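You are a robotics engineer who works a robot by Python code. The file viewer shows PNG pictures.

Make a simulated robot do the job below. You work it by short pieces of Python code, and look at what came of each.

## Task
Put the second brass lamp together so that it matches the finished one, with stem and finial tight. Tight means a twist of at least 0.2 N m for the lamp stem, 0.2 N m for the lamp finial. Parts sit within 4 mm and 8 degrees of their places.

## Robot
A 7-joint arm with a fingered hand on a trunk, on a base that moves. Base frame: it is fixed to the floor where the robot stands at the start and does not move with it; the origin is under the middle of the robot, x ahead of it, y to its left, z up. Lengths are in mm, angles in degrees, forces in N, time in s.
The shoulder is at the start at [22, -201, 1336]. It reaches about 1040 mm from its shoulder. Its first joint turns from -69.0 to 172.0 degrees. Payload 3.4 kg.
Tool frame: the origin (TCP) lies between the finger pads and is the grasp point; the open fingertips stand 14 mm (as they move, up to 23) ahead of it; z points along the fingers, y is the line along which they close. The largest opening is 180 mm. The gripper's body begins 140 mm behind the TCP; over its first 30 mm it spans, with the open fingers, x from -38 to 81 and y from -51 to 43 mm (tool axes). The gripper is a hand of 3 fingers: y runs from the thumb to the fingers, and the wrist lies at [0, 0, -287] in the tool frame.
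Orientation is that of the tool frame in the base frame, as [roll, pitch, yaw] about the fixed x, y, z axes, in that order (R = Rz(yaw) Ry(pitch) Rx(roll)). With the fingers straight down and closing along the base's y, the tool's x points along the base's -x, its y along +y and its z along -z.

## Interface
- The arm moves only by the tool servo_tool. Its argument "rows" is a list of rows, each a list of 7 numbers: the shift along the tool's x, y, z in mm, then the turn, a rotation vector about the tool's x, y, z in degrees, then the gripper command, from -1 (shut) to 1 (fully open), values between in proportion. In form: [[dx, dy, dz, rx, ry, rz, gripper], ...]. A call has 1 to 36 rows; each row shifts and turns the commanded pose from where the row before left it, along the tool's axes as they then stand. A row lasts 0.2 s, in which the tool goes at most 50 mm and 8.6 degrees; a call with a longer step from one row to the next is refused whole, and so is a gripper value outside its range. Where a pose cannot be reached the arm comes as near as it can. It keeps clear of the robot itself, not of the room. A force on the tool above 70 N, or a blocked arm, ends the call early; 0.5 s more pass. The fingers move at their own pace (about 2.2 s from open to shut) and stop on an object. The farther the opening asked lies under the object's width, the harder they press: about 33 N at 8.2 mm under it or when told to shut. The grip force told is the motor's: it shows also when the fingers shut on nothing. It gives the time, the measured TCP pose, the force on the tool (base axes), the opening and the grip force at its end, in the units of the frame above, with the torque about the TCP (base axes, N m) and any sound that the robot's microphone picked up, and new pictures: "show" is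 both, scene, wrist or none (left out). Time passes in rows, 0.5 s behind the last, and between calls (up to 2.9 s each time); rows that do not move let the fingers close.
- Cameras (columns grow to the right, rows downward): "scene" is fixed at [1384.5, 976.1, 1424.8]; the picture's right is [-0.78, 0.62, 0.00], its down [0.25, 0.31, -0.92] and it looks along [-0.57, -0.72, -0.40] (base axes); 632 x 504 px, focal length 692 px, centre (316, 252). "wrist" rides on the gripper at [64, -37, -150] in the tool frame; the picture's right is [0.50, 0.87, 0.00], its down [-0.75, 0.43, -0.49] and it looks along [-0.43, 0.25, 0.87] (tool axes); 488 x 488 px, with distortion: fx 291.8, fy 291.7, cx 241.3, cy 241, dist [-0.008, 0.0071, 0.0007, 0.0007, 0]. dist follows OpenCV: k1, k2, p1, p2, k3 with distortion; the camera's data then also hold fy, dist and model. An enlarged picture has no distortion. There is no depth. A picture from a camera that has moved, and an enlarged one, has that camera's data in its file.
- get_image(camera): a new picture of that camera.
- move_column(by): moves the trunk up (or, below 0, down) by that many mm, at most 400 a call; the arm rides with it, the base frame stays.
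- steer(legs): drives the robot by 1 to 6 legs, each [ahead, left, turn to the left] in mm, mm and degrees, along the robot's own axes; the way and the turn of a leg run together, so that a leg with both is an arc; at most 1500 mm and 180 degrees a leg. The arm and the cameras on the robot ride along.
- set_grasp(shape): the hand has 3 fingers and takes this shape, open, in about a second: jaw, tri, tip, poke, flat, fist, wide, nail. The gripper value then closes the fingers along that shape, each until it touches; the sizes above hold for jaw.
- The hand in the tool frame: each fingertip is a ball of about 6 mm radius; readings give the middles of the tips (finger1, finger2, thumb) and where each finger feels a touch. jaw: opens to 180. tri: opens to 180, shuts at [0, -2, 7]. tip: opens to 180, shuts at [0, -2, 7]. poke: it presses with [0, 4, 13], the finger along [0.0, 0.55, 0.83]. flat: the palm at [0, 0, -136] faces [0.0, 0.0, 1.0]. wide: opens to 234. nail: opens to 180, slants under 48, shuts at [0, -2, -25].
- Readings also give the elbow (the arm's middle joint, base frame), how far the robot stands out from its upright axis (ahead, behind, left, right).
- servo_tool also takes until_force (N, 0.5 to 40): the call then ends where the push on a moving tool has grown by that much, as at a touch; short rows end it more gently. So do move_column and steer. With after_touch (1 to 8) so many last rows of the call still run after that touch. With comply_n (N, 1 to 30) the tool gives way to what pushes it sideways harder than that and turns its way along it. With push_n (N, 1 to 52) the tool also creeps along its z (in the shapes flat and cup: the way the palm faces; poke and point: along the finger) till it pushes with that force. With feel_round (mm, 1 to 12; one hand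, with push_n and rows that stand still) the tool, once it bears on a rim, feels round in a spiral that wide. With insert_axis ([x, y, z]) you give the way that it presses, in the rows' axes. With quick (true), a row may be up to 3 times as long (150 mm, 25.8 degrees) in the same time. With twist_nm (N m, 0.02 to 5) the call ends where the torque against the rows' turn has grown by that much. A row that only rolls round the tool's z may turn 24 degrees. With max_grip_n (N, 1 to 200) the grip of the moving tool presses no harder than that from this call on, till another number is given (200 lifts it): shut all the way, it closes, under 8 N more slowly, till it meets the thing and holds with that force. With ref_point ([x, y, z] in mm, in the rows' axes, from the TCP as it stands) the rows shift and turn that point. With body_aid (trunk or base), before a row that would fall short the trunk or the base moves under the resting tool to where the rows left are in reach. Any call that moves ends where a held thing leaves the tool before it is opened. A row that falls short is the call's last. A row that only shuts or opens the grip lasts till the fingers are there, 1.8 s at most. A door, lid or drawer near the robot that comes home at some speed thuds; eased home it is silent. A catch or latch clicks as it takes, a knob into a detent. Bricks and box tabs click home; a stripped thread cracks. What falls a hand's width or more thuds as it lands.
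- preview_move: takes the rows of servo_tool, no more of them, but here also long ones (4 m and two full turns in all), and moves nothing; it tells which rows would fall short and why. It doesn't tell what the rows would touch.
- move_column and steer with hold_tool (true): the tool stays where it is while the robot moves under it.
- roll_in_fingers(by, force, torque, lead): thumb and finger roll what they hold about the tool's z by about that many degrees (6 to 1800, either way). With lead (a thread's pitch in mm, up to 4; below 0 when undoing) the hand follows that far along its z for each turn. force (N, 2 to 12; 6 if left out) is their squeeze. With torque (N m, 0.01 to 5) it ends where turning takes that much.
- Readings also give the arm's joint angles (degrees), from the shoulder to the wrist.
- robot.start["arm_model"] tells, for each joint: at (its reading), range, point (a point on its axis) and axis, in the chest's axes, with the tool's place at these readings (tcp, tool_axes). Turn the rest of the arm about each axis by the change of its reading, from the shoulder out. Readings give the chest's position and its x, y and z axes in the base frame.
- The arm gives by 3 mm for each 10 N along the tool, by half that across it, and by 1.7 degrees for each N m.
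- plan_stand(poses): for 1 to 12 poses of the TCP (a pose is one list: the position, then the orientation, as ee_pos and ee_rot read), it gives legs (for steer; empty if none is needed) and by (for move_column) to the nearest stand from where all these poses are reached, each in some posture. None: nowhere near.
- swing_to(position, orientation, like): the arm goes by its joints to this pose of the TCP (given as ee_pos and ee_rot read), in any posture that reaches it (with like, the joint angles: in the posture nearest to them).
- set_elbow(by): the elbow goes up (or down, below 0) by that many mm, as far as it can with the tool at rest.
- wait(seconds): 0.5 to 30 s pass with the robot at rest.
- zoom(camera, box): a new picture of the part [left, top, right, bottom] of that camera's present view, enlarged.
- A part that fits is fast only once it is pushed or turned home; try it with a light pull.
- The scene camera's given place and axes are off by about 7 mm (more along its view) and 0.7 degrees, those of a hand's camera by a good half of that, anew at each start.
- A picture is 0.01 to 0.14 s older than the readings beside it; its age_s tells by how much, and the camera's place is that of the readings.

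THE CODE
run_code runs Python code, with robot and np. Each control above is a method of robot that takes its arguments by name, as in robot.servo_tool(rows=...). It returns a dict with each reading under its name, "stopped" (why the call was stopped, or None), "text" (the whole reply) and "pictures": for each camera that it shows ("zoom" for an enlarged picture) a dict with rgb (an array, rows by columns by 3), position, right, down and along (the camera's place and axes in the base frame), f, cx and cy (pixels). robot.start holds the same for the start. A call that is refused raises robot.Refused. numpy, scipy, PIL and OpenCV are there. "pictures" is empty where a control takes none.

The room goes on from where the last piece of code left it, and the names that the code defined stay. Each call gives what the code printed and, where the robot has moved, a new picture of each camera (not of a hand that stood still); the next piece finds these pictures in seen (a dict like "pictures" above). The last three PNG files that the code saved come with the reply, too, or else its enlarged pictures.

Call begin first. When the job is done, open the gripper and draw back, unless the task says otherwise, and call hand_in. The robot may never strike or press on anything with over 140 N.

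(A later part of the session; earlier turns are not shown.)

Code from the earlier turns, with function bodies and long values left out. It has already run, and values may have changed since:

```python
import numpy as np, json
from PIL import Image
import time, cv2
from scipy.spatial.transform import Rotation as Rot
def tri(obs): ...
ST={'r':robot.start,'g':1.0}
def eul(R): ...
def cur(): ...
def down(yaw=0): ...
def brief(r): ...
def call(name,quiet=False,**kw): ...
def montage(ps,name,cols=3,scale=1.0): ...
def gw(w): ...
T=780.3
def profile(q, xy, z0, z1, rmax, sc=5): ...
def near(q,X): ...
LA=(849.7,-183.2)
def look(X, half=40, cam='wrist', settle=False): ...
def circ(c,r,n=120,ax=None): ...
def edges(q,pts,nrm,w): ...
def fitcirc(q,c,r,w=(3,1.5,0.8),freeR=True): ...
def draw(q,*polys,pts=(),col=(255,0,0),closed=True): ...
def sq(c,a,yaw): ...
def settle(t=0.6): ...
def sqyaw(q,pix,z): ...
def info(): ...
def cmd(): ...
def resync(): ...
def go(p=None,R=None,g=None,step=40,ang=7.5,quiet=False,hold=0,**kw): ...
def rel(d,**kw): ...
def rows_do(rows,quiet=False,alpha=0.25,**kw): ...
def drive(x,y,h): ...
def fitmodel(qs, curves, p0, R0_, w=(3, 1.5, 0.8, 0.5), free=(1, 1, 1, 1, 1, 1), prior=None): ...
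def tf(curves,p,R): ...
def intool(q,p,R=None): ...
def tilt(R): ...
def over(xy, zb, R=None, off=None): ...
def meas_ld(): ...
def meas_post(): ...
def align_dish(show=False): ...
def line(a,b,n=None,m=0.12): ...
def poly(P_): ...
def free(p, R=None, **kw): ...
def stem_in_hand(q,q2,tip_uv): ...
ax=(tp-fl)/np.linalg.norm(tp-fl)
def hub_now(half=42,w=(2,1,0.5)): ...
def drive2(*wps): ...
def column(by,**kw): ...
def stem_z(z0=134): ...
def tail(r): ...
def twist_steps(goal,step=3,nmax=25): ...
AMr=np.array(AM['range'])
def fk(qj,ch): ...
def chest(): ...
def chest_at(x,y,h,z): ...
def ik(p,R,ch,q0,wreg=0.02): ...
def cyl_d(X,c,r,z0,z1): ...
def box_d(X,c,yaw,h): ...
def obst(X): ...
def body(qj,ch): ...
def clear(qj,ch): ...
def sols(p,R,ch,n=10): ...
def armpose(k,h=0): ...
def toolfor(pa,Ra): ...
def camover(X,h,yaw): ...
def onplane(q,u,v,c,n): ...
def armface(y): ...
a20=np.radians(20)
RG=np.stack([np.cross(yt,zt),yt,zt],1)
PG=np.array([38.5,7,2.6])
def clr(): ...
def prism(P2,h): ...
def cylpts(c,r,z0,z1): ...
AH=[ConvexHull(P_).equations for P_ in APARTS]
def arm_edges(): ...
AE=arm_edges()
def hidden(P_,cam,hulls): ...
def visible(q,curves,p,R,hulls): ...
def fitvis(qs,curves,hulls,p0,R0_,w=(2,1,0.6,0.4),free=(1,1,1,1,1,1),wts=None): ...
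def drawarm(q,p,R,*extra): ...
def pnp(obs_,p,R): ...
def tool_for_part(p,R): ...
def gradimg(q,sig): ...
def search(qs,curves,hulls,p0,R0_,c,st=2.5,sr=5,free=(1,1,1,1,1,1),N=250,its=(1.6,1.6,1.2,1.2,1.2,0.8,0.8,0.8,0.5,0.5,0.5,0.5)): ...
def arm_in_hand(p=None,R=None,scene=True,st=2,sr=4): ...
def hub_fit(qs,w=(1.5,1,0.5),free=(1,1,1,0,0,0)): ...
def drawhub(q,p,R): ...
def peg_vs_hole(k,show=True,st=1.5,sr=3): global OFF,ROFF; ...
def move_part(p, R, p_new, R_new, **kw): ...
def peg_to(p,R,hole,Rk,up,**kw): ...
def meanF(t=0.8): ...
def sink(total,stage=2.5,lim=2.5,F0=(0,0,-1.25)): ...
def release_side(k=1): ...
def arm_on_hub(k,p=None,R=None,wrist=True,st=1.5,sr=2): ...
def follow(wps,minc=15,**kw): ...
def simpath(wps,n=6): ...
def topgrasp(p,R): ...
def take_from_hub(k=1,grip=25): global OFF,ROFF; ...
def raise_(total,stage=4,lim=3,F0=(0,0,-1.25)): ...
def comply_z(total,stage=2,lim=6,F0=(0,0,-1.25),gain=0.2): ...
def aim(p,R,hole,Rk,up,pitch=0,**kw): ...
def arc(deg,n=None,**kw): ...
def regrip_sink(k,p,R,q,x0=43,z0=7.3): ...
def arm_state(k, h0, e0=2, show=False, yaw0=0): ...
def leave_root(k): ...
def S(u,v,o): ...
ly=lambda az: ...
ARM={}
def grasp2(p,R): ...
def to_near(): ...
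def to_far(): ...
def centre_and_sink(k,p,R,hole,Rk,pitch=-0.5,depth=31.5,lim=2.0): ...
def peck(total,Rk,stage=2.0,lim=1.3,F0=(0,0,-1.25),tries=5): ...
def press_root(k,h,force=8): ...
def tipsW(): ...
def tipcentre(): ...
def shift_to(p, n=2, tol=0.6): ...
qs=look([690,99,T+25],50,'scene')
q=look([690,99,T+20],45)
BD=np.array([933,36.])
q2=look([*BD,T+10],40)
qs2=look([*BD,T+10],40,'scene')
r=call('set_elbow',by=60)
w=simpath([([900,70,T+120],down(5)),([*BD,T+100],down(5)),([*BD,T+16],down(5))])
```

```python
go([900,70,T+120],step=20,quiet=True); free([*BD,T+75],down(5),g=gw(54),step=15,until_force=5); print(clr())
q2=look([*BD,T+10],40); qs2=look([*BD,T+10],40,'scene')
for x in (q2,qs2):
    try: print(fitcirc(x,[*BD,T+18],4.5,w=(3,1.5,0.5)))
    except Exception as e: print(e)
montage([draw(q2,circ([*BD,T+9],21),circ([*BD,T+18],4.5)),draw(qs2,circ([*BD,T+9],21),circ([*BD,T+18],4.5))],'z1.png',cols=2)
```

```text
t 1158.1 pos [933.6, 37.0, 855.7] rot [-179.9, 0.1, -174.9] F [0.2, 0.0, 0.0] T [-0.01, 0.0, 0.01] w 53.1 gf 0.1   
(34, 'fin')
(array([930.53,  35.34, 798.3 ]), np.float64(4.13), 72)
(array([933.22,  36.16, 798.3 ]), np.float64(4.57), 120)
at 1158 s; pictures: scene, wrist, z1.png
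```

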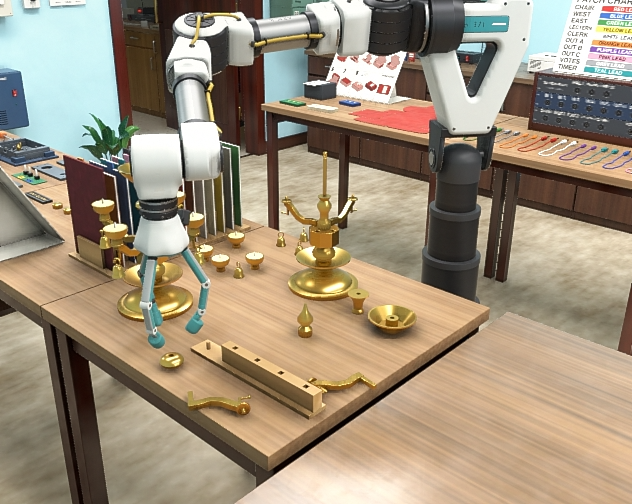

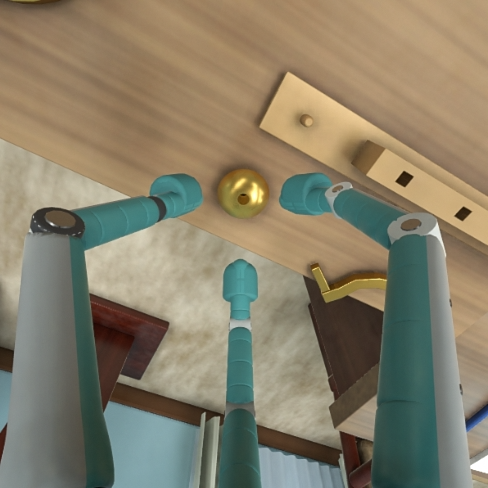

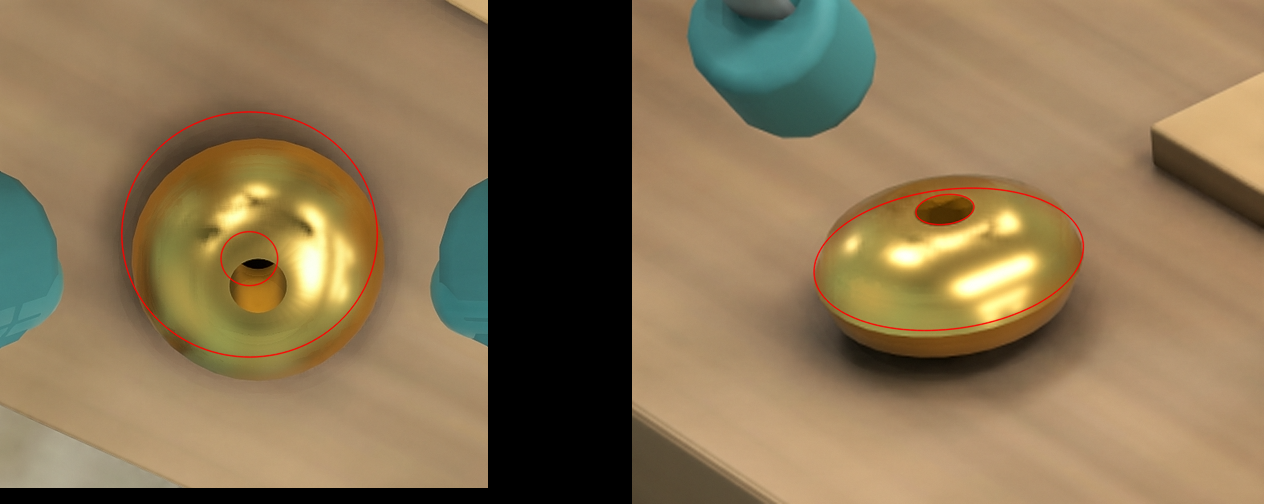

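```python
X,e=tri([(q2,258,286),(qs2,944.5-632,209.5)]); print(X,X[2]-T,e)
a=fitcirc(q2,X,4.5,w=(1,0.5)); b=fitcirc(qs2,X,4.5,w=(1,0.5)); print(a,b)
im=profile(qs2,X[:2],T-5,T+30,28,sc=10)
qf=look([*LA,T+225],45,'scene'); im2=profile(qf,LA,T+190,T+265,28,sc=7)
montage([im,im2,qf],'z1.png',cols=3)
```

```text
[934.97001774  39.48610999 800.66744865] 20.367448645368654 [0.25, 0.25]
(array([935.17,  39.3 , 800.67]), np.float64(4.56), 120) (array([934.93,  39.67, 800.67]), np.float64(4.56), 120)
at 1158 s; pictures: z1.png
```

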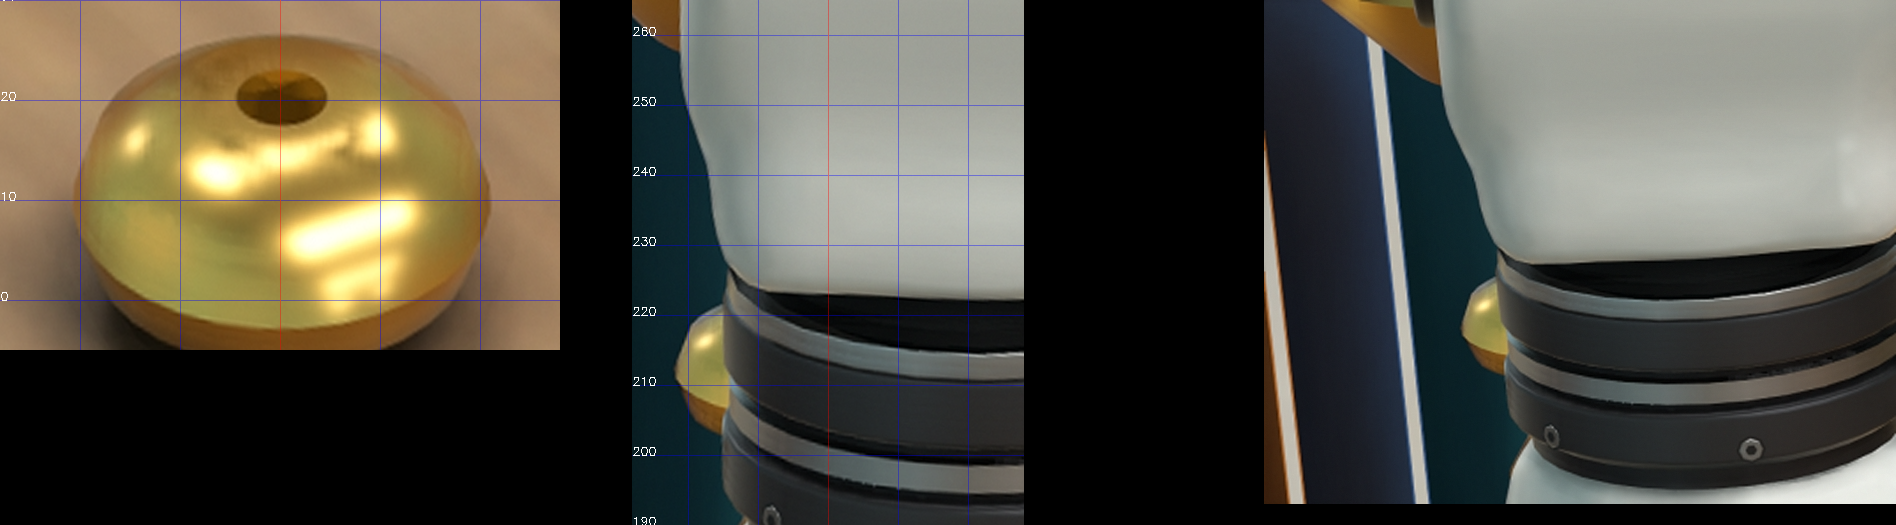

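```python
BD=np.array([935.05,39.5])
print(shift_to([*BD,T+50])); print(clr())
r=rel([0,0,-20],step=4,until_force=4,alpha=0,quiet=True); print(shift_to([*BD,T+30],n=1),clr())
r=rel([0,0,-14],step=2,until_force=3.5,alpha=0,hold=2); print(clr())
if not r['stopped']:
    r=go(g=gw(30),hold=3,max_grip_n=12,alpha=0); info(); print(tipcentre())
    r=rel([0,0,20],step=3,alpha=0,hold=3); info(); print(r.get('mean force'))
q=look(cur()[0]+[0,0,-5],45); qs=look(cur()[0]+[0,0,-5],60,'scene'); montage([q,qs],'z1.png',cols=2)
```

```text
[ 0.25  1.6  -1.7 ]
(28, 'fin')
[ 0.85 -1.    0.35] (27, 'fin')
t 1166.5 pos [936.9, 40.0, 797.1] rot [-179.8, 0.1, -174.9] F [-0.4, 0.2, -0.6] T [-0.06, -0.02, -0.03] w 53.1 gf 0.1   
(24, 'fin')
t 1167.9 pos [936.8, 40.0, 797.1] rot [-179.7, 0.2, -174.9] F [0.2, 0.1, 0.2] T [-0.01, -0.02, 0.03] w 38.8 gf 8.3   
tips [[19.7, 12.7, 6.9], [-18.9, 11.6, 5.6], [0.1, -24.3, 6.4]] touch [[17.6, 9.9, 6.8], [-17.3, 9.0, 7.1], [0.2, -20.1, 7.5]] w 38.8 gf 8.3 J [70.4, 78.2, -97.2, 79.9, 90.0, -62.4, -32.9] elbow [693.9, -190.1, 1253.1]
(array([ 0.77375946, -0.96555906,  6.3       ]), np.float64(23.344165987636163))
t 1169.7 pos [937.7, 39.0, 812.4] rot [-179.7, 0.1, -174.9] F [-0.1, -0.2, 0.1] T [-0.01, -0.02, -0.03] w 30.2 gf 0.1 STOP: stopped in row 7: the held thing left the tool; the commanded pose is now the measured one 
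tips [[18.3, 10.1, 7.7], [-18.2, 9.8, 7.2], [1.2, -20.3, 7.8]] touch None w 30.2 gf 0.1 J [71.3, 79.3, -96.2, 81.2, 89.6, -64.3, -32.7] elbow [692.3, -198.2, 1257.7]
None
at 1170 s; pictures: scene, wrist, z1.png
```

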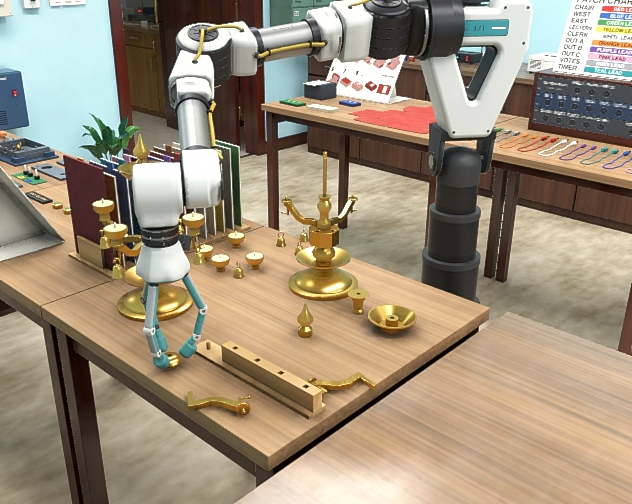

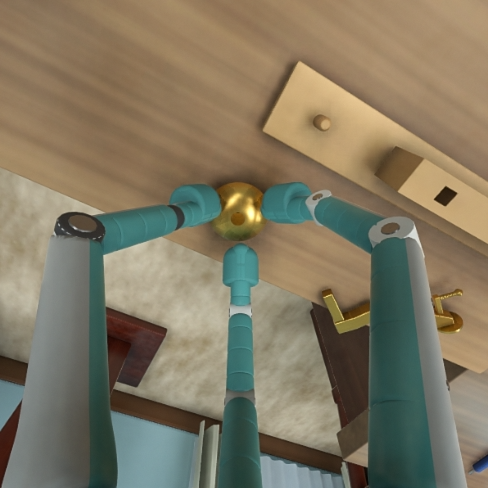

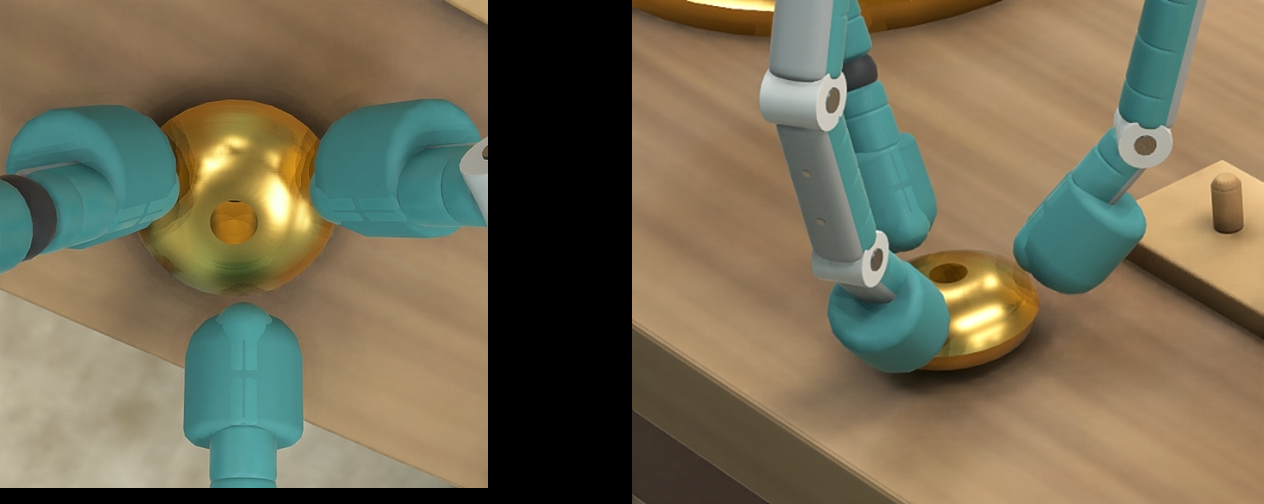

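```python
go(g=gw(54),hold=2,quiet=True); settle()
q2=look([*BD,T+10],40); c,_,n=fitcirc(q2,[*BD,T+20.3],4.55,w=(3,1.5,0.5),freeR=False); print(c,n)
BD=c[:2]
go([*BD,T+30],down(5),quiet=True,alpha=0); print(shift_to([*BD,T+30]))
r=rel([0,0,-20],step=1.2,until_force=3,alpha=0); print(meanF(),tipsW()[:,2]-T)
```

```text
[938.08  36.88 800.6 ] 118
[ 0.48 -0.52  1.6 ]
t 1178.9 pos [938.5, 35.2, 795.4] rot [-179.9, 0.0, -174.9] F [-0.9, -0.2, 1.2] T [0.06, 0.08, 0.02] w 54.4 gf 0.1 STOP: stopped in row 16: the force on the tool changed by as much as was asked; the commanded pose now lies on the row's line, as far along as the tool got 
[-0.46 -0.4   1.47] [6.71939116 8.2214886  8.15953693]
at 1180 s; pictures: scene, wrist, 1258_zoom.png
```

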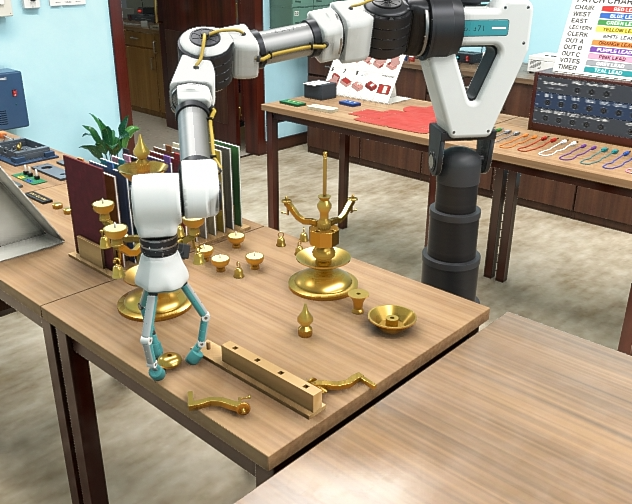

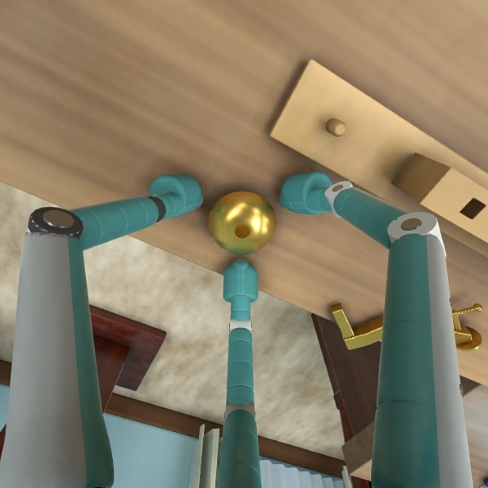

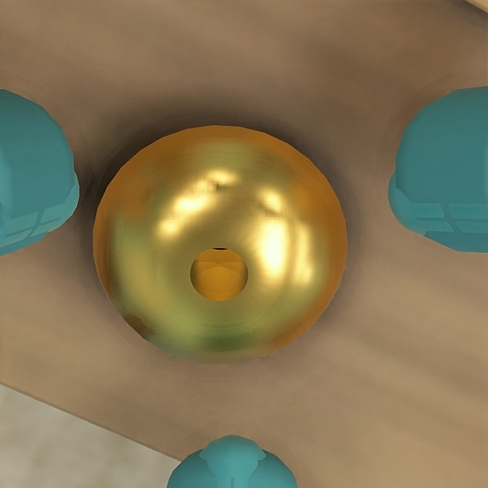

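```python
r=rel([0,0.8,0.2],alpha=0,quiet=True)
r=go(g=gw(30),hold=3,max_grip_n=12,alpha=0); info(); print(tipcentre())
r=rel([0,0,12],step=2,alpha=0,hold=4); info(); print(r.get('mean force'))
q=look(cur()[0]+[0,0,-5],45); qs=look(cur()[0]+[0,0,-5],60,'scene'); montage([q,qs],'z1.png',cols=2)
```

```text
t 1182.2 pos [938.1, 37.9, 795.0] rot [-179.8, 0.0, -174.9] F [-0.4, 0.6, 0.7] T [-0.04, 0.01, -0.01] w 38.2 gf 11.6   
tips [[20.2, 12.3, 5.4], [-18.5, 11.4, 6.2], [-0.6, -23.6, 5.5]] touch [[17.8, 8.9, 5.3], [-16.3, 9.7, 4.8], [-0.3, -19.1, 5.9]] w 38.2 gf 11.6 J [69.3, 78.0, -96.3, 79.3, 90.0, -62.2, -33.4] elbow [690.4, -189.2, 1254.1]
(array([ 1.14029483, -0.63267779,  5.7       ]), np.float64(23.033161220158245))
t 1184.2 pos [938.5, 37.7, 806.0] rot [-179.9, 0.0, -174.9] F [0.3, 0.7, -0.9] T [0.01, 0.04, -0.02] w 38.5 gf 11.7   
tips [[20.8, 10.7, 5.9], [-19.4, 9.8, 6.4], [-0.2, -24.0, 5.3]] touch [[17.0, 7.8, 5.3], [-15.5, 8.1, 5.5], [0.2, -19.8, 4.8]] w 38.5 gf 11.7 J [70.2, 78.9, -95.6, 80.5, 89.7, -63.8, -33.1] elbow [694.3, -196.6, 1256.8]
[0.39, 0.07, -1.39]
at 1184 s; pictures: scene, wrist, z1.png
```

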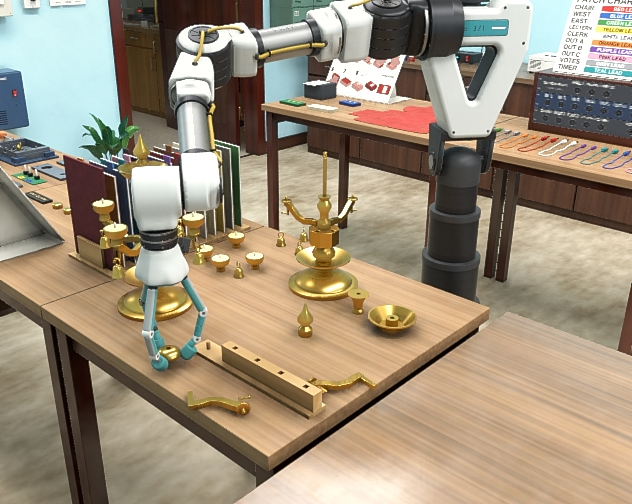

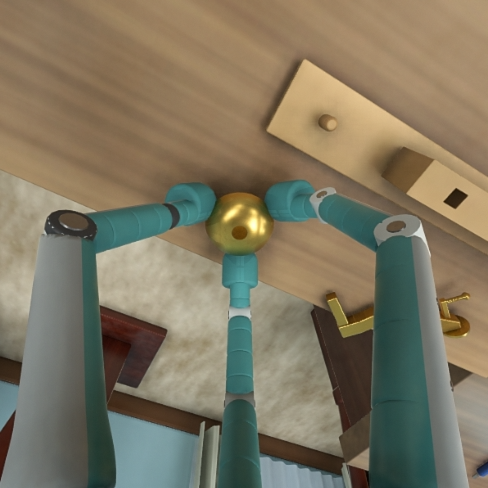

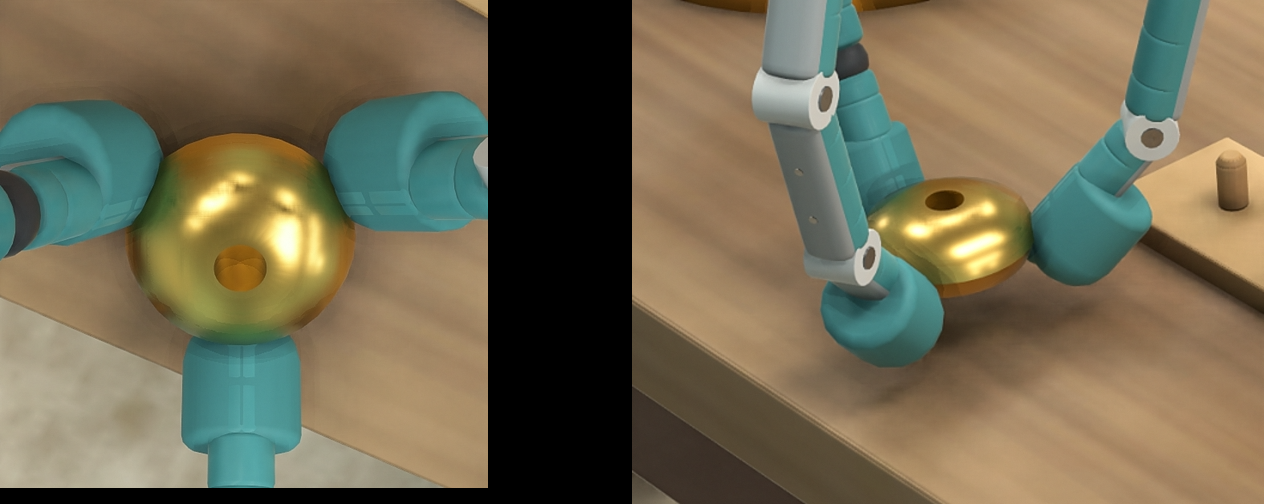

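```python
r=rel([0,0,110],step=8,alpha=0)
wps=[([830,150,T+135],down(5)),([660,200,T+130],down(5)),([660,200,T+30],down(5))]
w=simpath(wps)
if w[0]>15 and not r['stopped']:
    r=go(*wps[0],step=12,quiet=True)
    if not r['stopped']: r=free(*wps[1],step=12)
    if not r['stopped']: r=go(*wps[2],step=8,hold=2)
    if not r['stopped']:
        r=rel([0,0,-20],step=1.2,until_force=3.2,alpha=0); print(meanF()); info()
```

```text
t 1187.5 pos [938.0, 39.4, 916.8] rot [-179.8, 0.1, -174.9] F [-0.1, -0.5, -1.1] T [-0.02, 0.0, 0.02] w 39.0 gf 11.7   
sim end [ 66.  70. -93. 119.  69. -71.  18.] ik err 0.0 worst (71, 'fin')
t 1195.2 pos [659.6, 199.8, 907.4] rot [-179.8, 0.0, -174.9] F [0.6, 0.6, -2.0] T [-0.01, -0.03, 0.02] w 39.3 gf 11.5   
t 1198.2 pos [659.6, 198.7, 808.4] rot [-179.8, 0.0, -174.9] F [-0.4, 1.0, -3.0] T [-0.02, 0.03, 0.02] w 39.5 gf 11.9   
t 1202.1 pos [661.2, 199.7, 793.0] rot [-179.8, 0.0, -174.9] F [-0.2, -0.4, -2.0] T [0.03, 0.01, 0.01] w 39.2 gf 12.2 STOP: stopped in row 17: the force on the tool changed by as much as was asked; the commanded pose now lies on the row's line, as far along as the tool got 
[ 0.07  0.1  -1.53]
tips [[18.7, 10.5, 5.0], [-20.0, 8.8, 5.6], [0.5, -24.9, 5.9]] touch [[16.9, 7.5, 4.0], [-17.0, 5.7, 5.1], [0.2, -21.2, 5.4]] w 39.3 gf 12.2 J [62.7, 69.3, -91.9, 118.3, 66.5, -70.8, 18.3] elbow [698.4, -138.5, 1213.3]
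at 1203 s; pictures: scene, wrist
```

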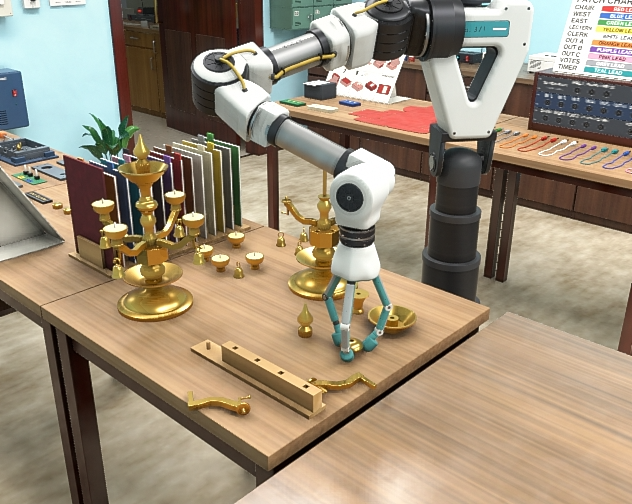

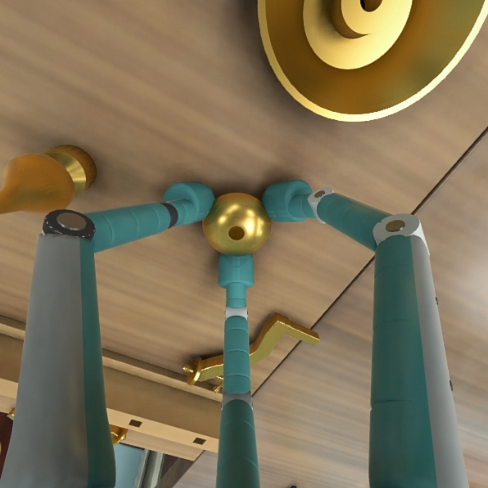

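```python
def setdown(maxd=4,st=0.8,lim=0.2):
    for i in range(int(maxd/st)):
        F=meanF(0.6)
        if F[2]>lim: break
        rel([0,0,-st],alpha=0,quiet=True,hold=1)
    print('down',i*st,F,cur()[0]); return F[2]>lim
if setdown():
    for w in (38,44,54): r=go(g=gw(w),hold=2,alpha=0,quiet=True)
    r=rel([0,0,100],step=6,until_force=4); settle()
    q=look([660,200,T+10],40); qs=look([660,200,T+10],40,'scene'); print(fitcirc(q,[661,199,T+20.3],4.55,w=(3,1.5,0.5),freeR=False))
    montage([q,qs],'z1.png',cols=2)
```

```text
down 1.6 [ 0.51 -0.23  3.23] [660.7 199.3 792.9]
t 1214.3 pos [660.6, 198.9, 891.7] rot [-179.9, 0.1, -174.9] F [-0.4, 0.3, 0.2] T [0.03, 0.02, -0.01] w 55.7 gf 0.0   
(array([659.88, 195.05, 800.6 ]), 4.55, 120)
at 1215 s; pictures: scene, wrist, z1.png
```

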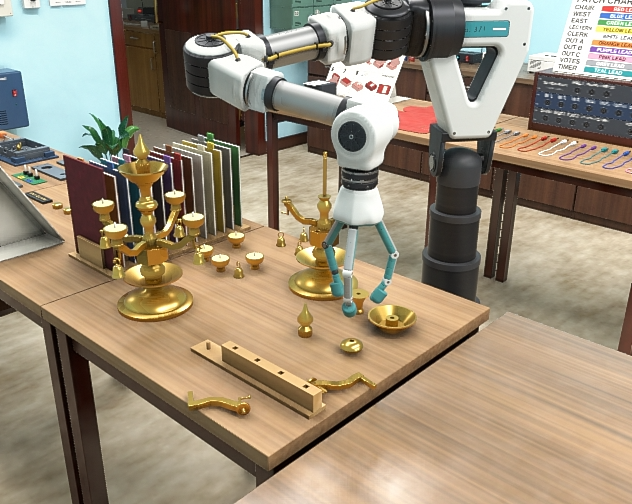

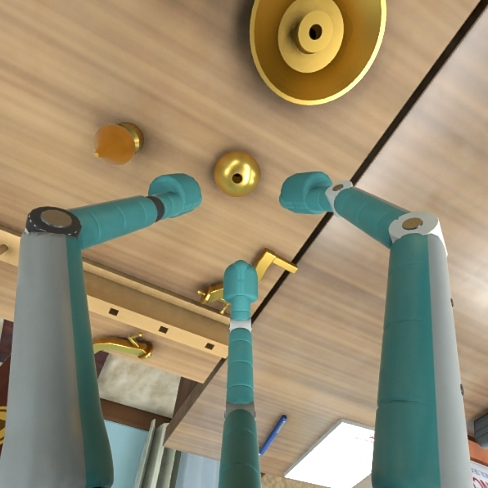

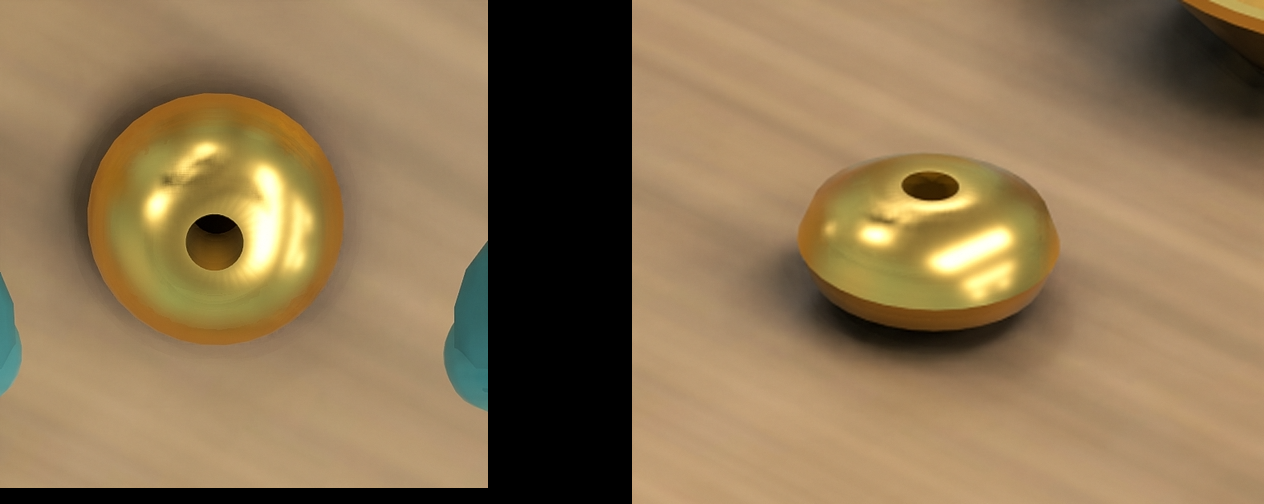

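```python
BD=np.array([659.9,195.0])
import matplotlib
matplotlib.use('Agg')
import matplotlib.pyplot as plt
fig,ax=plt.subplots(figsize=(11,8))
for c in AE: ax.plot(c[:,0],c[:,2],'k',lw=0.7)
def setRG(a,pg):
    global a20,RG,PG
    a20=np.radians(a); RG=np.array([[-np.cos(a20),np.sin(a20),0],[0,0,-1],[-np.sin(a20),-np.cos(a20),0]]); PG=np.array(pg,float)
setRG(28,(48,7,6.3))
for w,col in((30,'b'),(10,'r')):
    rho=w/2+6
    for az in(30,150,270):
        for rr,z_,rad in((rho,7,6),(rho+27,-20,7),(58,-72,8)):
            t=PG+RG@[rr*np.cos(np.radians(az)),rr*np.sin(np.radians(az)),z_]; ax.add_patch(plt.Circle((t[0],t[2]),rad,fill=False,color=col))
ax.plot([-22.3,9,9,-22.3],[0,0,-32,-32],'g'); ax.set_aspect('equal'); ax.grid(); plt.savefig('z1.png',dpi=80)
```

```text
Traceback (most recent call last):
  File "code134", line 2, in <module>
    import matplotlib
ModuleNotFoundError: No module named 'matplotlib'
at 1215 s; pictures: none, as the robot has not moved
```

```python
def setRG(a,pg):
    global a20,RG,PG
    a20=np.radians(a); RG=np.array([[-np.cos(a20),np.sin(a20),0],[0,0,-1],[-np.sin(a20),-np.cos(a20),0]]); PG=np.array(pg,float)
setRG(28,(48,7,6.3))
im=np.full((800,1000,3),255,np.uint8); S_=6
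P2=lambda x,z:(int(200+x*S_),int(450-z*S_))
for x in range(-30,130,10): cv2.line(im,P2(x,-60),P2(x,80),(230,230,230)); cv2.putText(im,str(x),P2(x,-55),0,0.4,(0,0,0))
for z in range(-50,80,10): cv2.line(im,P2(-40,z),P2(140,z),(230,230,230)); cv2.putText(im,str(z),P2(-32,z),0,0.4,(0,0,0))
for c in AE: cv2.polylines(im,[np.array([P2(a[0],a[2]) for a in c],np.int32)],False,(0,0,0),1)
for w,col in((30,(0,0,255)),(10,(255,0,0))):
    rho=w/2+6
    for az in(30,150,270):
        for rr,z_,rad in((rho,7,6),(rho+27,-20,7),(58,-72,8)):
            t=PG+RG@[rr*np.cos(np.radians(az)),rr*np.sin(np.radians(az)),z_]; cv2.circle(im,P2(t[0],t[2]),rad*S_,col,1)
cv2.polylines(im,[np.array([P2(*a) for a in[(-22.3,0),(9,0),(9,-32),(-22.3,-32)]],np.int32)],False,(0,160,0),1)
Image.fromarray(im).save('z1.png')
```

```text
at 1215 s; pictures: z1.png
```

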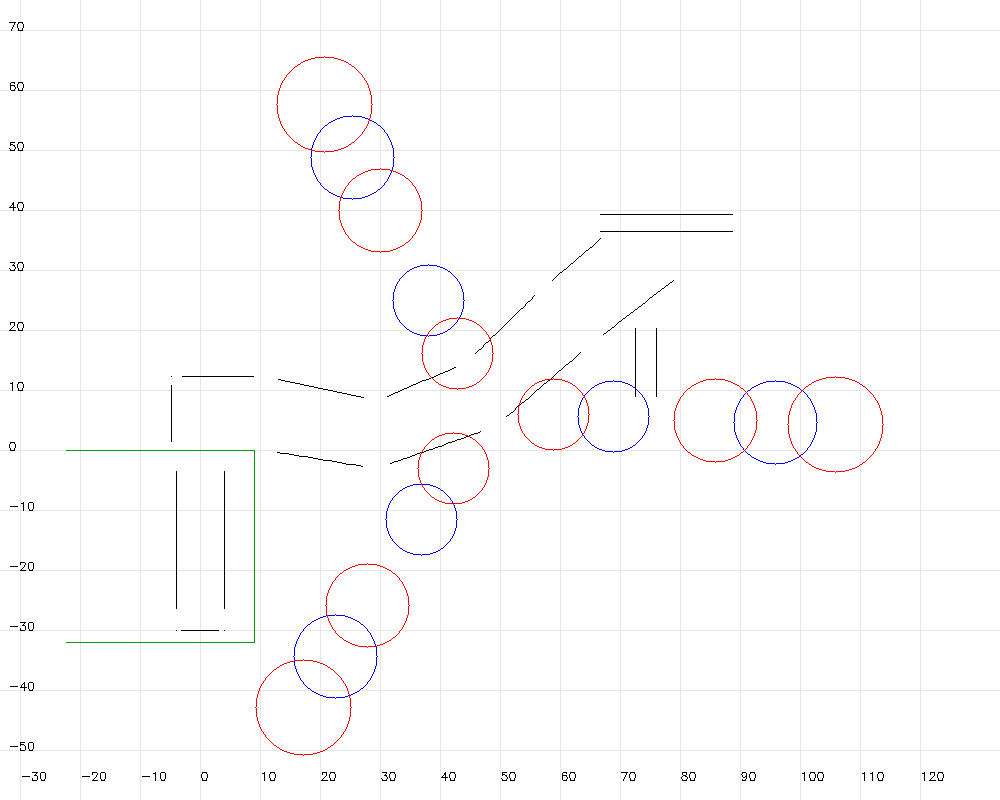

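```python
setRG(28,(46.5,7,5.7))
print(AMr)
ch=chest(); print(ch)
for k in (0,1):
    p,R=toolfor(*armpose(k,15)); print(k,p.round(),eul(R).round())
    for s in sols(p,R,ch,14)[:4]: print('  ',s)
for i in (1,3):
    p,R=toolfor(*ARM[i]); print(i,p.round(1),eul(R).round(1), np.degrees(np.arctan2(R[1,1],R[0,1]))-90)
```

```text
[[ -66.  170.]
 [ -23.  147.]
 [-147.  147.]
 [   2.  144.]
 [-164.  164.]
 [-115.  115.]
 [-172.  172.]]
(array([[ 0.4987, -0.8667,  0.0132],
       [ 0.8666,  0.4989,  0.012 ],
       [-0.0169,  0.0054,  0.9998]]), array([ 144.4,  -12.4, 1294.2]))
0 [595. -20. 932.] [ -90.   28. -168.]
1 [508.  25. 932.] [-90.  28. -78.]
   ((44, 'books'), 3, array([ -29.,   36.,  -56.,  118.,  -91., -112.,  -44.]))
   ((44, 'books'), 3, array([ -29.,   36.,  -56.,  118.,  -91., -112.,  -44.]))
   ((77, 'table'), 3, array([-63., -13., -19., 138.,  57.,  52., 134.]))
   ((44, 'books'), 3, array([ -29.,   36.,  -56.,  118.,  -91., -112.,  -44.]))
1 [929.7 188.8 795.2] [179.1   4.4 -54.9] -234.87454232632405
3 [758.5 275.8 794.7] [-178.9    3.7  155.6] -24.48637638507482
at 1215 s; pictures: none, as the robot has not moved
```

```python
pa,Ra=ARM[1]; pg,Rg=toolfor(pa,Ra); psi=np.degrees(np.arctan2(Rg[1,1],Rg[0,1]))-90+360; print(psi)
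go(g=gw(50),quiet=True,max_grip_n=200)
ok=follow([([760,200,T+140],down(40)),([860,190,T+135],down(85)),([pg[0],pg[1],T+85],down(psi))])
def fit_lying(pa,Ra,st=1.5,sr=2.5):
    c=pa+Ra@[40,0,8]; qs=[look(c,62),look(c,62,'scene')]
    p,R=search(qs,AE,AH,pa,Ra,np.array([35,0,3.]),st,sr)
    p,R,n=fitvis(qs,AE,AH,p,R,w=(1,0.6,0.4),wts=[1,0.7]); print('arm',p.round(1),'d',(Ra.T@(p-pa)).round(1),np.degrees(Rot.from_matrix(Ra.T@R).as_rotvec()).round(1),n)
    return p,R,qs
if ok:
    p,R,qs=fit_lying(pa,Ra); montage([drawarm(x,p,R) for x in qs],'z1.png',cols=2)
```

```text
125.12545767367595
sim end [  73.   63.  -85.   70.   86.  -77. -149.] ik err 0.1 worst (97, 'fin')
t 1222.9 pos [929.9, 188.6, 866.1] rot [-180.0, -0.1, -54.8] F [0.1, -0.2, 0.1] T [0.03, -0.02, 0.0] w 50.7 gf 0.1   
[73.5, 64.1, -85.0, 72.5, 85.5, -77.5, -146.5] (98, 'fin')
arm [968.1 162.9 784.8] d [-0.2  0.2 -0.3] [ 1.2 -0.2  0.6] (945, 1005)
at 1223 s; pictures: scene, wrist, z1.png
```

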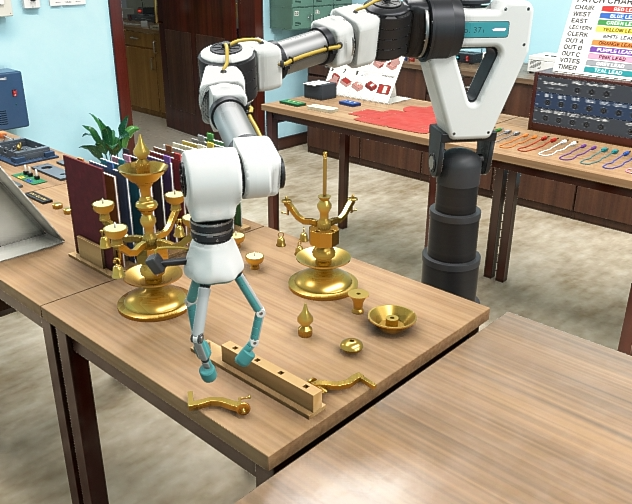

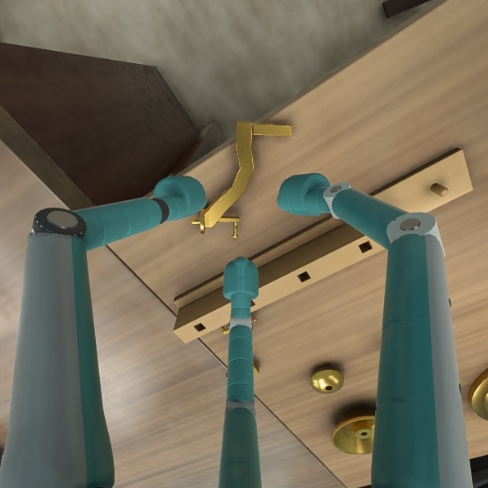

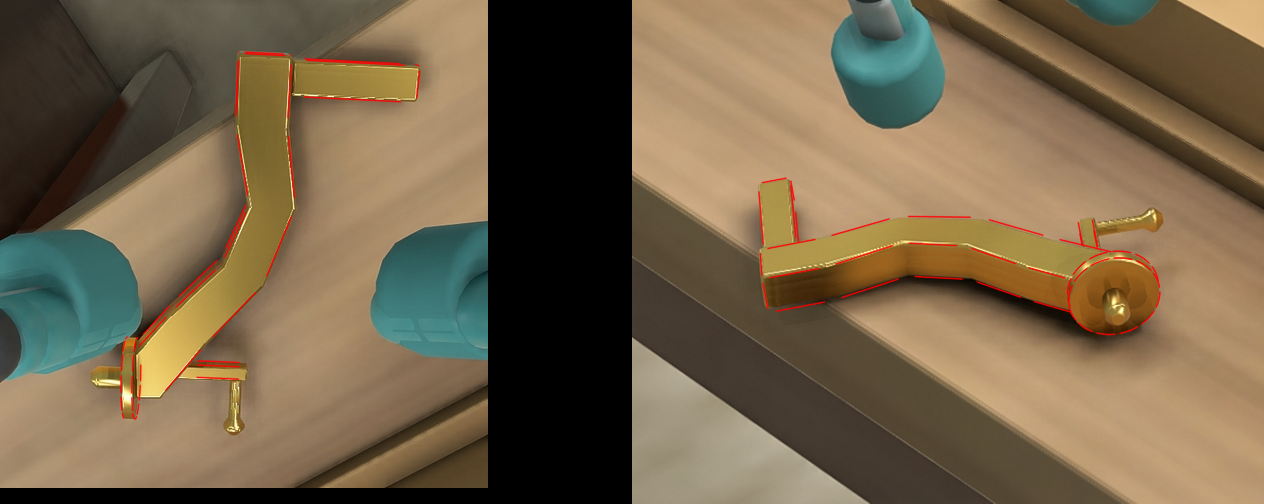

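```python
ARM[1]=(p,R); pa,Ra=p,R
pg,Rg=toolfor(pa,Ra)
r=free(pg-Rg[:,2]*22,Rg,g=gw(26),step=6,until_force=4)
p,R,qs=fit_lying(pa,Ra,st=1,sr=1.5); o,Ro=intool(qs[0],p,R)
tc=Ro.T@-o; print('tcp in arm frame',tc.round(2),'rot',np.degrees(Rot.from_matrix(RG@Ro).as_rotvec()).round(1)); info()
print('tips in arm frame',((np.array(ST['r']['fingertips'])-o)@Ro).round(1))
montage([drawarm(x,p,R) for x in qs],'z1.png',cols=2)
```

```text
t 1226.3 pos [932.6, 187.1, 818.0] rot [178.1, 4.5, -54.9] F [-0.3, -0.1, -0.6] T [-0.02, -0.02, -0.01] w 26.9 gf 0.0   
arm [968.3 162.9 785.5] d [-0.1  0.7  0.1] [-2.  -0.1 -1.4] (900, 930)
tcp in arm frame [45.53 29.84  7.68] rot [-1.7 -0.4 -1.3]
tips [[16.9, 10.5, 7.2], [-16.3, 9.6, 6.9], [-0.5, -19.5, 7.5]] touch None w 26.9 gf 0.0 J [69.8, 60.4, -85.1, 62.2, 91.8, -72.9, -154.7] elbow [698.0, -78.3, 1222.5]
tips in arm frame [[35.6 22.9 -9.7]
 [64.6 23.4  6.5]
 [37.1 21.6 25. ]]
at 1226 s; pictures: scene, wrist, z1.png
```

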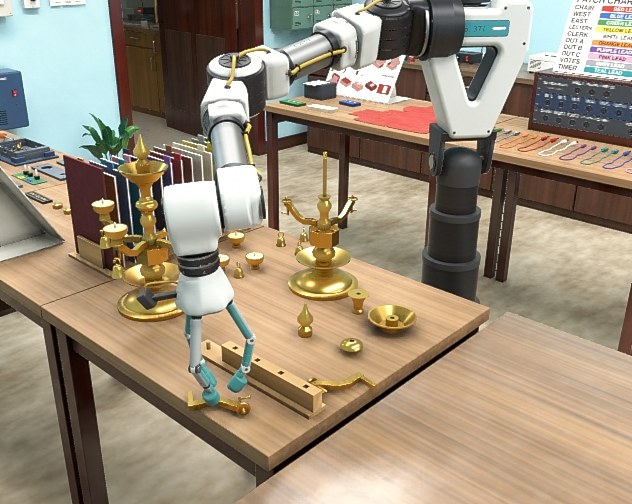

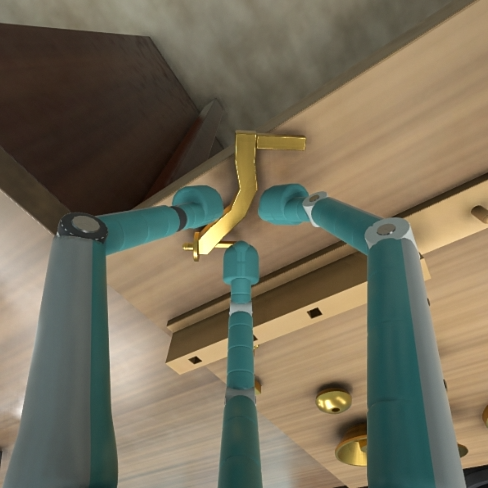

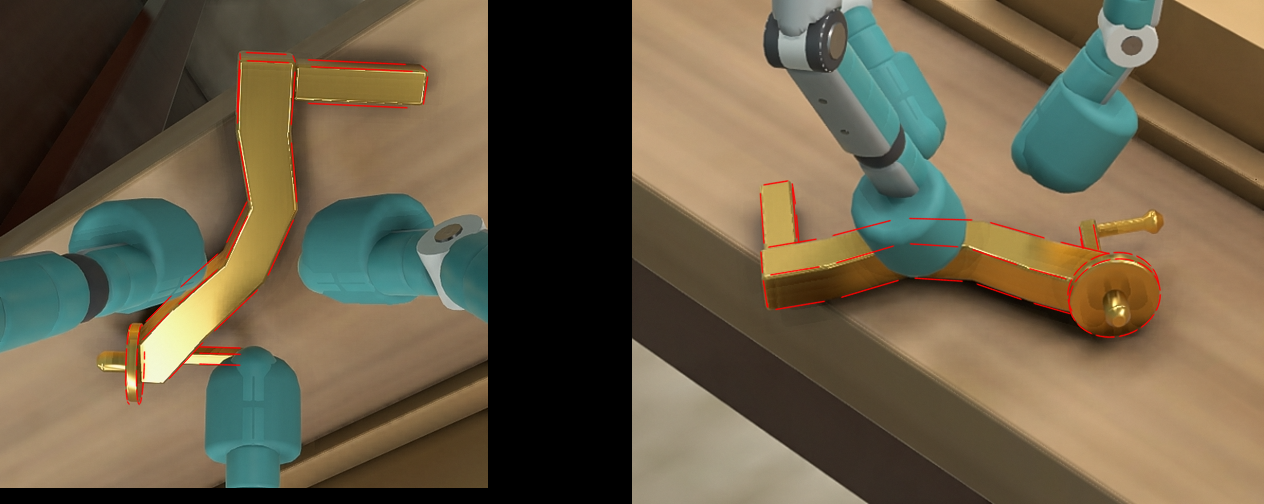

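```python
Rm=Ra@Rot.from_rotvec(0.5*Rot.from_matrix(Ra.T@R).as_rotvec()).as_matrix()
d=R@(np.array([46.5,19,5.7])-tc); r=go(cmd()[0]+d,Rm@RG,step=2,until_force=3.5,alpha=0,hold=2); settle()
p,R,qs=fit_lying(p,R,st=0.7,sr=1); o,Ro=intool(qs[0],p,R)
tc=Ro.T@-o; print('tcp in arm frame',tc.round(2),'rot',np.degrees(Rot.from_matrix(RG@Ro).as_rotvec()).round(1)); info()
print('tips in arm frame',((np.array(ST['r']['fingertips'])-o)@Ro).round(1))
montage([drawarm(x,p,R) for x in qs],'z1.png',cols=2)
```

```text
t 1228.1 pos [930.2, 187.1, 809.5] rot [179.0, 4.5, -55.3] F [-0.7, 1.0, -0.2] T [-0.02, 0.01, -0.02] w 26.9 gf 0.1   
arm [968.5 163.4 785.7] d [0.1 0.2 0.6] [0.3 0.2 0. ] (842, 909)
tcp in arm frame [46.92 19.49  4.85] rot [-0.5  0.3 -0.8]
tips [[16.9, 10.5, 7.2], [-16.3, 9.6, 6.9], [-0.5, -19.5, 7.5]] touch None w 26.9 gf 0.1 J [68.4, 61.1, -85.2, 64.1, 90.9, -70.7, -153.0] elbow [701.6, -84.4, 1216.4]
tips in arm frame [[ 37.1  12.3 -12.5]
 [ 65.9  12.9   4.1]
 [ 38.2  11.7  22.2]]
at 1229 s; pictures: scene, wrist, z1.png
```

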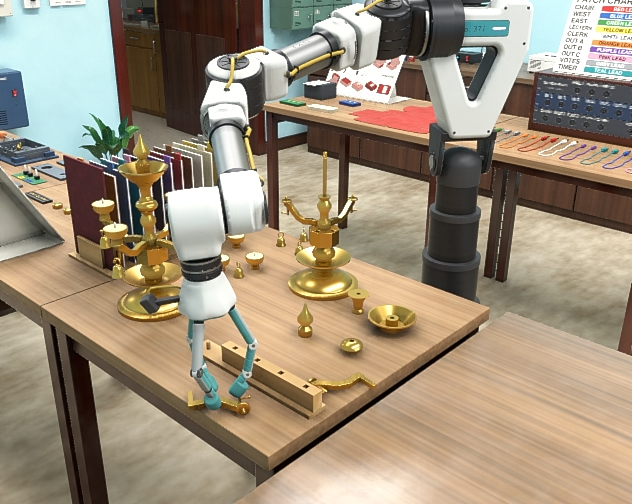

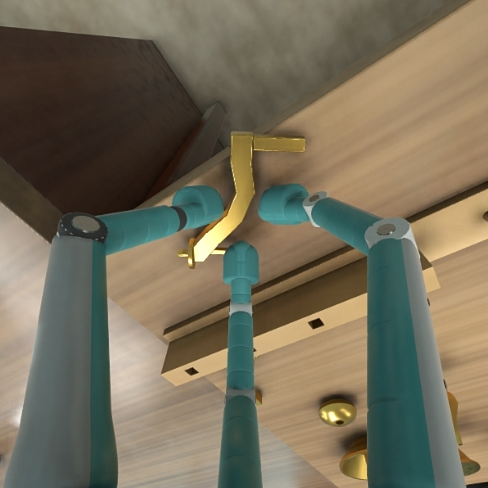

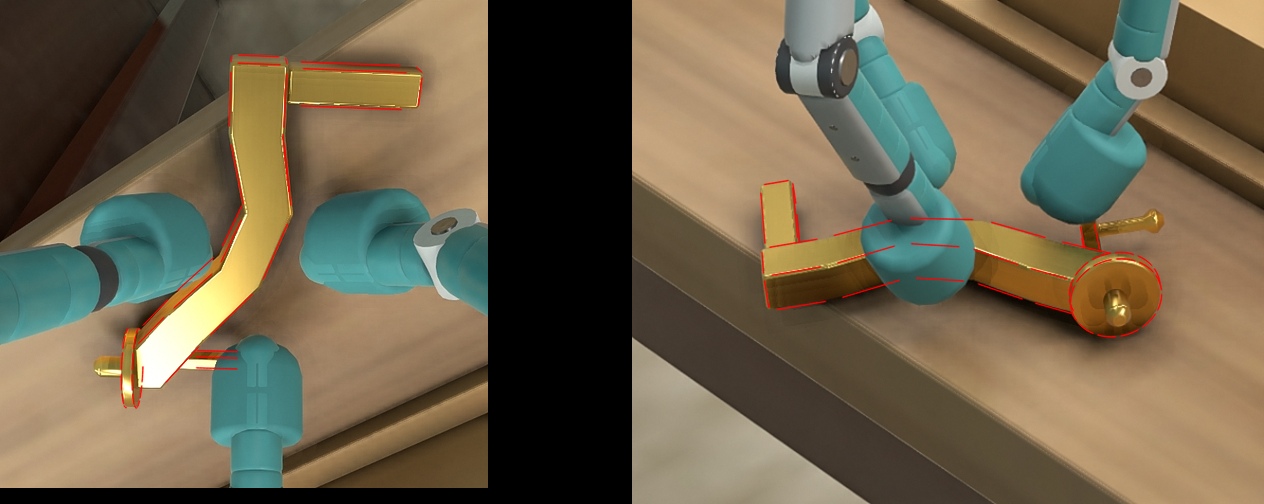

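```python
r=rel(R@[-0.9,0,0.3],alpha=0,quiet=True)
r=rel(R@[0,-12.3,0],step=1.2,until_force=3,alpha=0,hold=2); print(meanF(),tipsW()[:,2]-T)
p2,R2,qs=fit_lying(p,R,st=0.7,sr=1); o,Ro=intool(qs[0],p2,R2)
print('tips in arm frame',((np.array(ST['r']['fingertips'])-o)@Ro).round(1))
montage([drawarm(x,p2,R2) for x in qs],'z1.png',cols=2)
```

```text
t 1231.8 pos [928.9, 187.4, 796.4] rot [179.0, 4.5, -55.3] F [1.2, 0.7, 0.2] T [0.0, 0.01, 0.01] w 27.3 gf 0.2   
[ 0.32 -0.18  0.16] [ 7.78001506 10.66822794  8.32421548]
arm [967.6 163.  786.7] d [ 0.7  1.  -0.8] [-1.4  0.6 -1.9] (772, 849)
tips in arm frame [[ 36.9   1.4 -12.2]
 [ 65.6   2.4   4.6]
 [ 37.8  -0.1  22.4]]
at 1233 s; pictures: scene, wrist, z1.png
```

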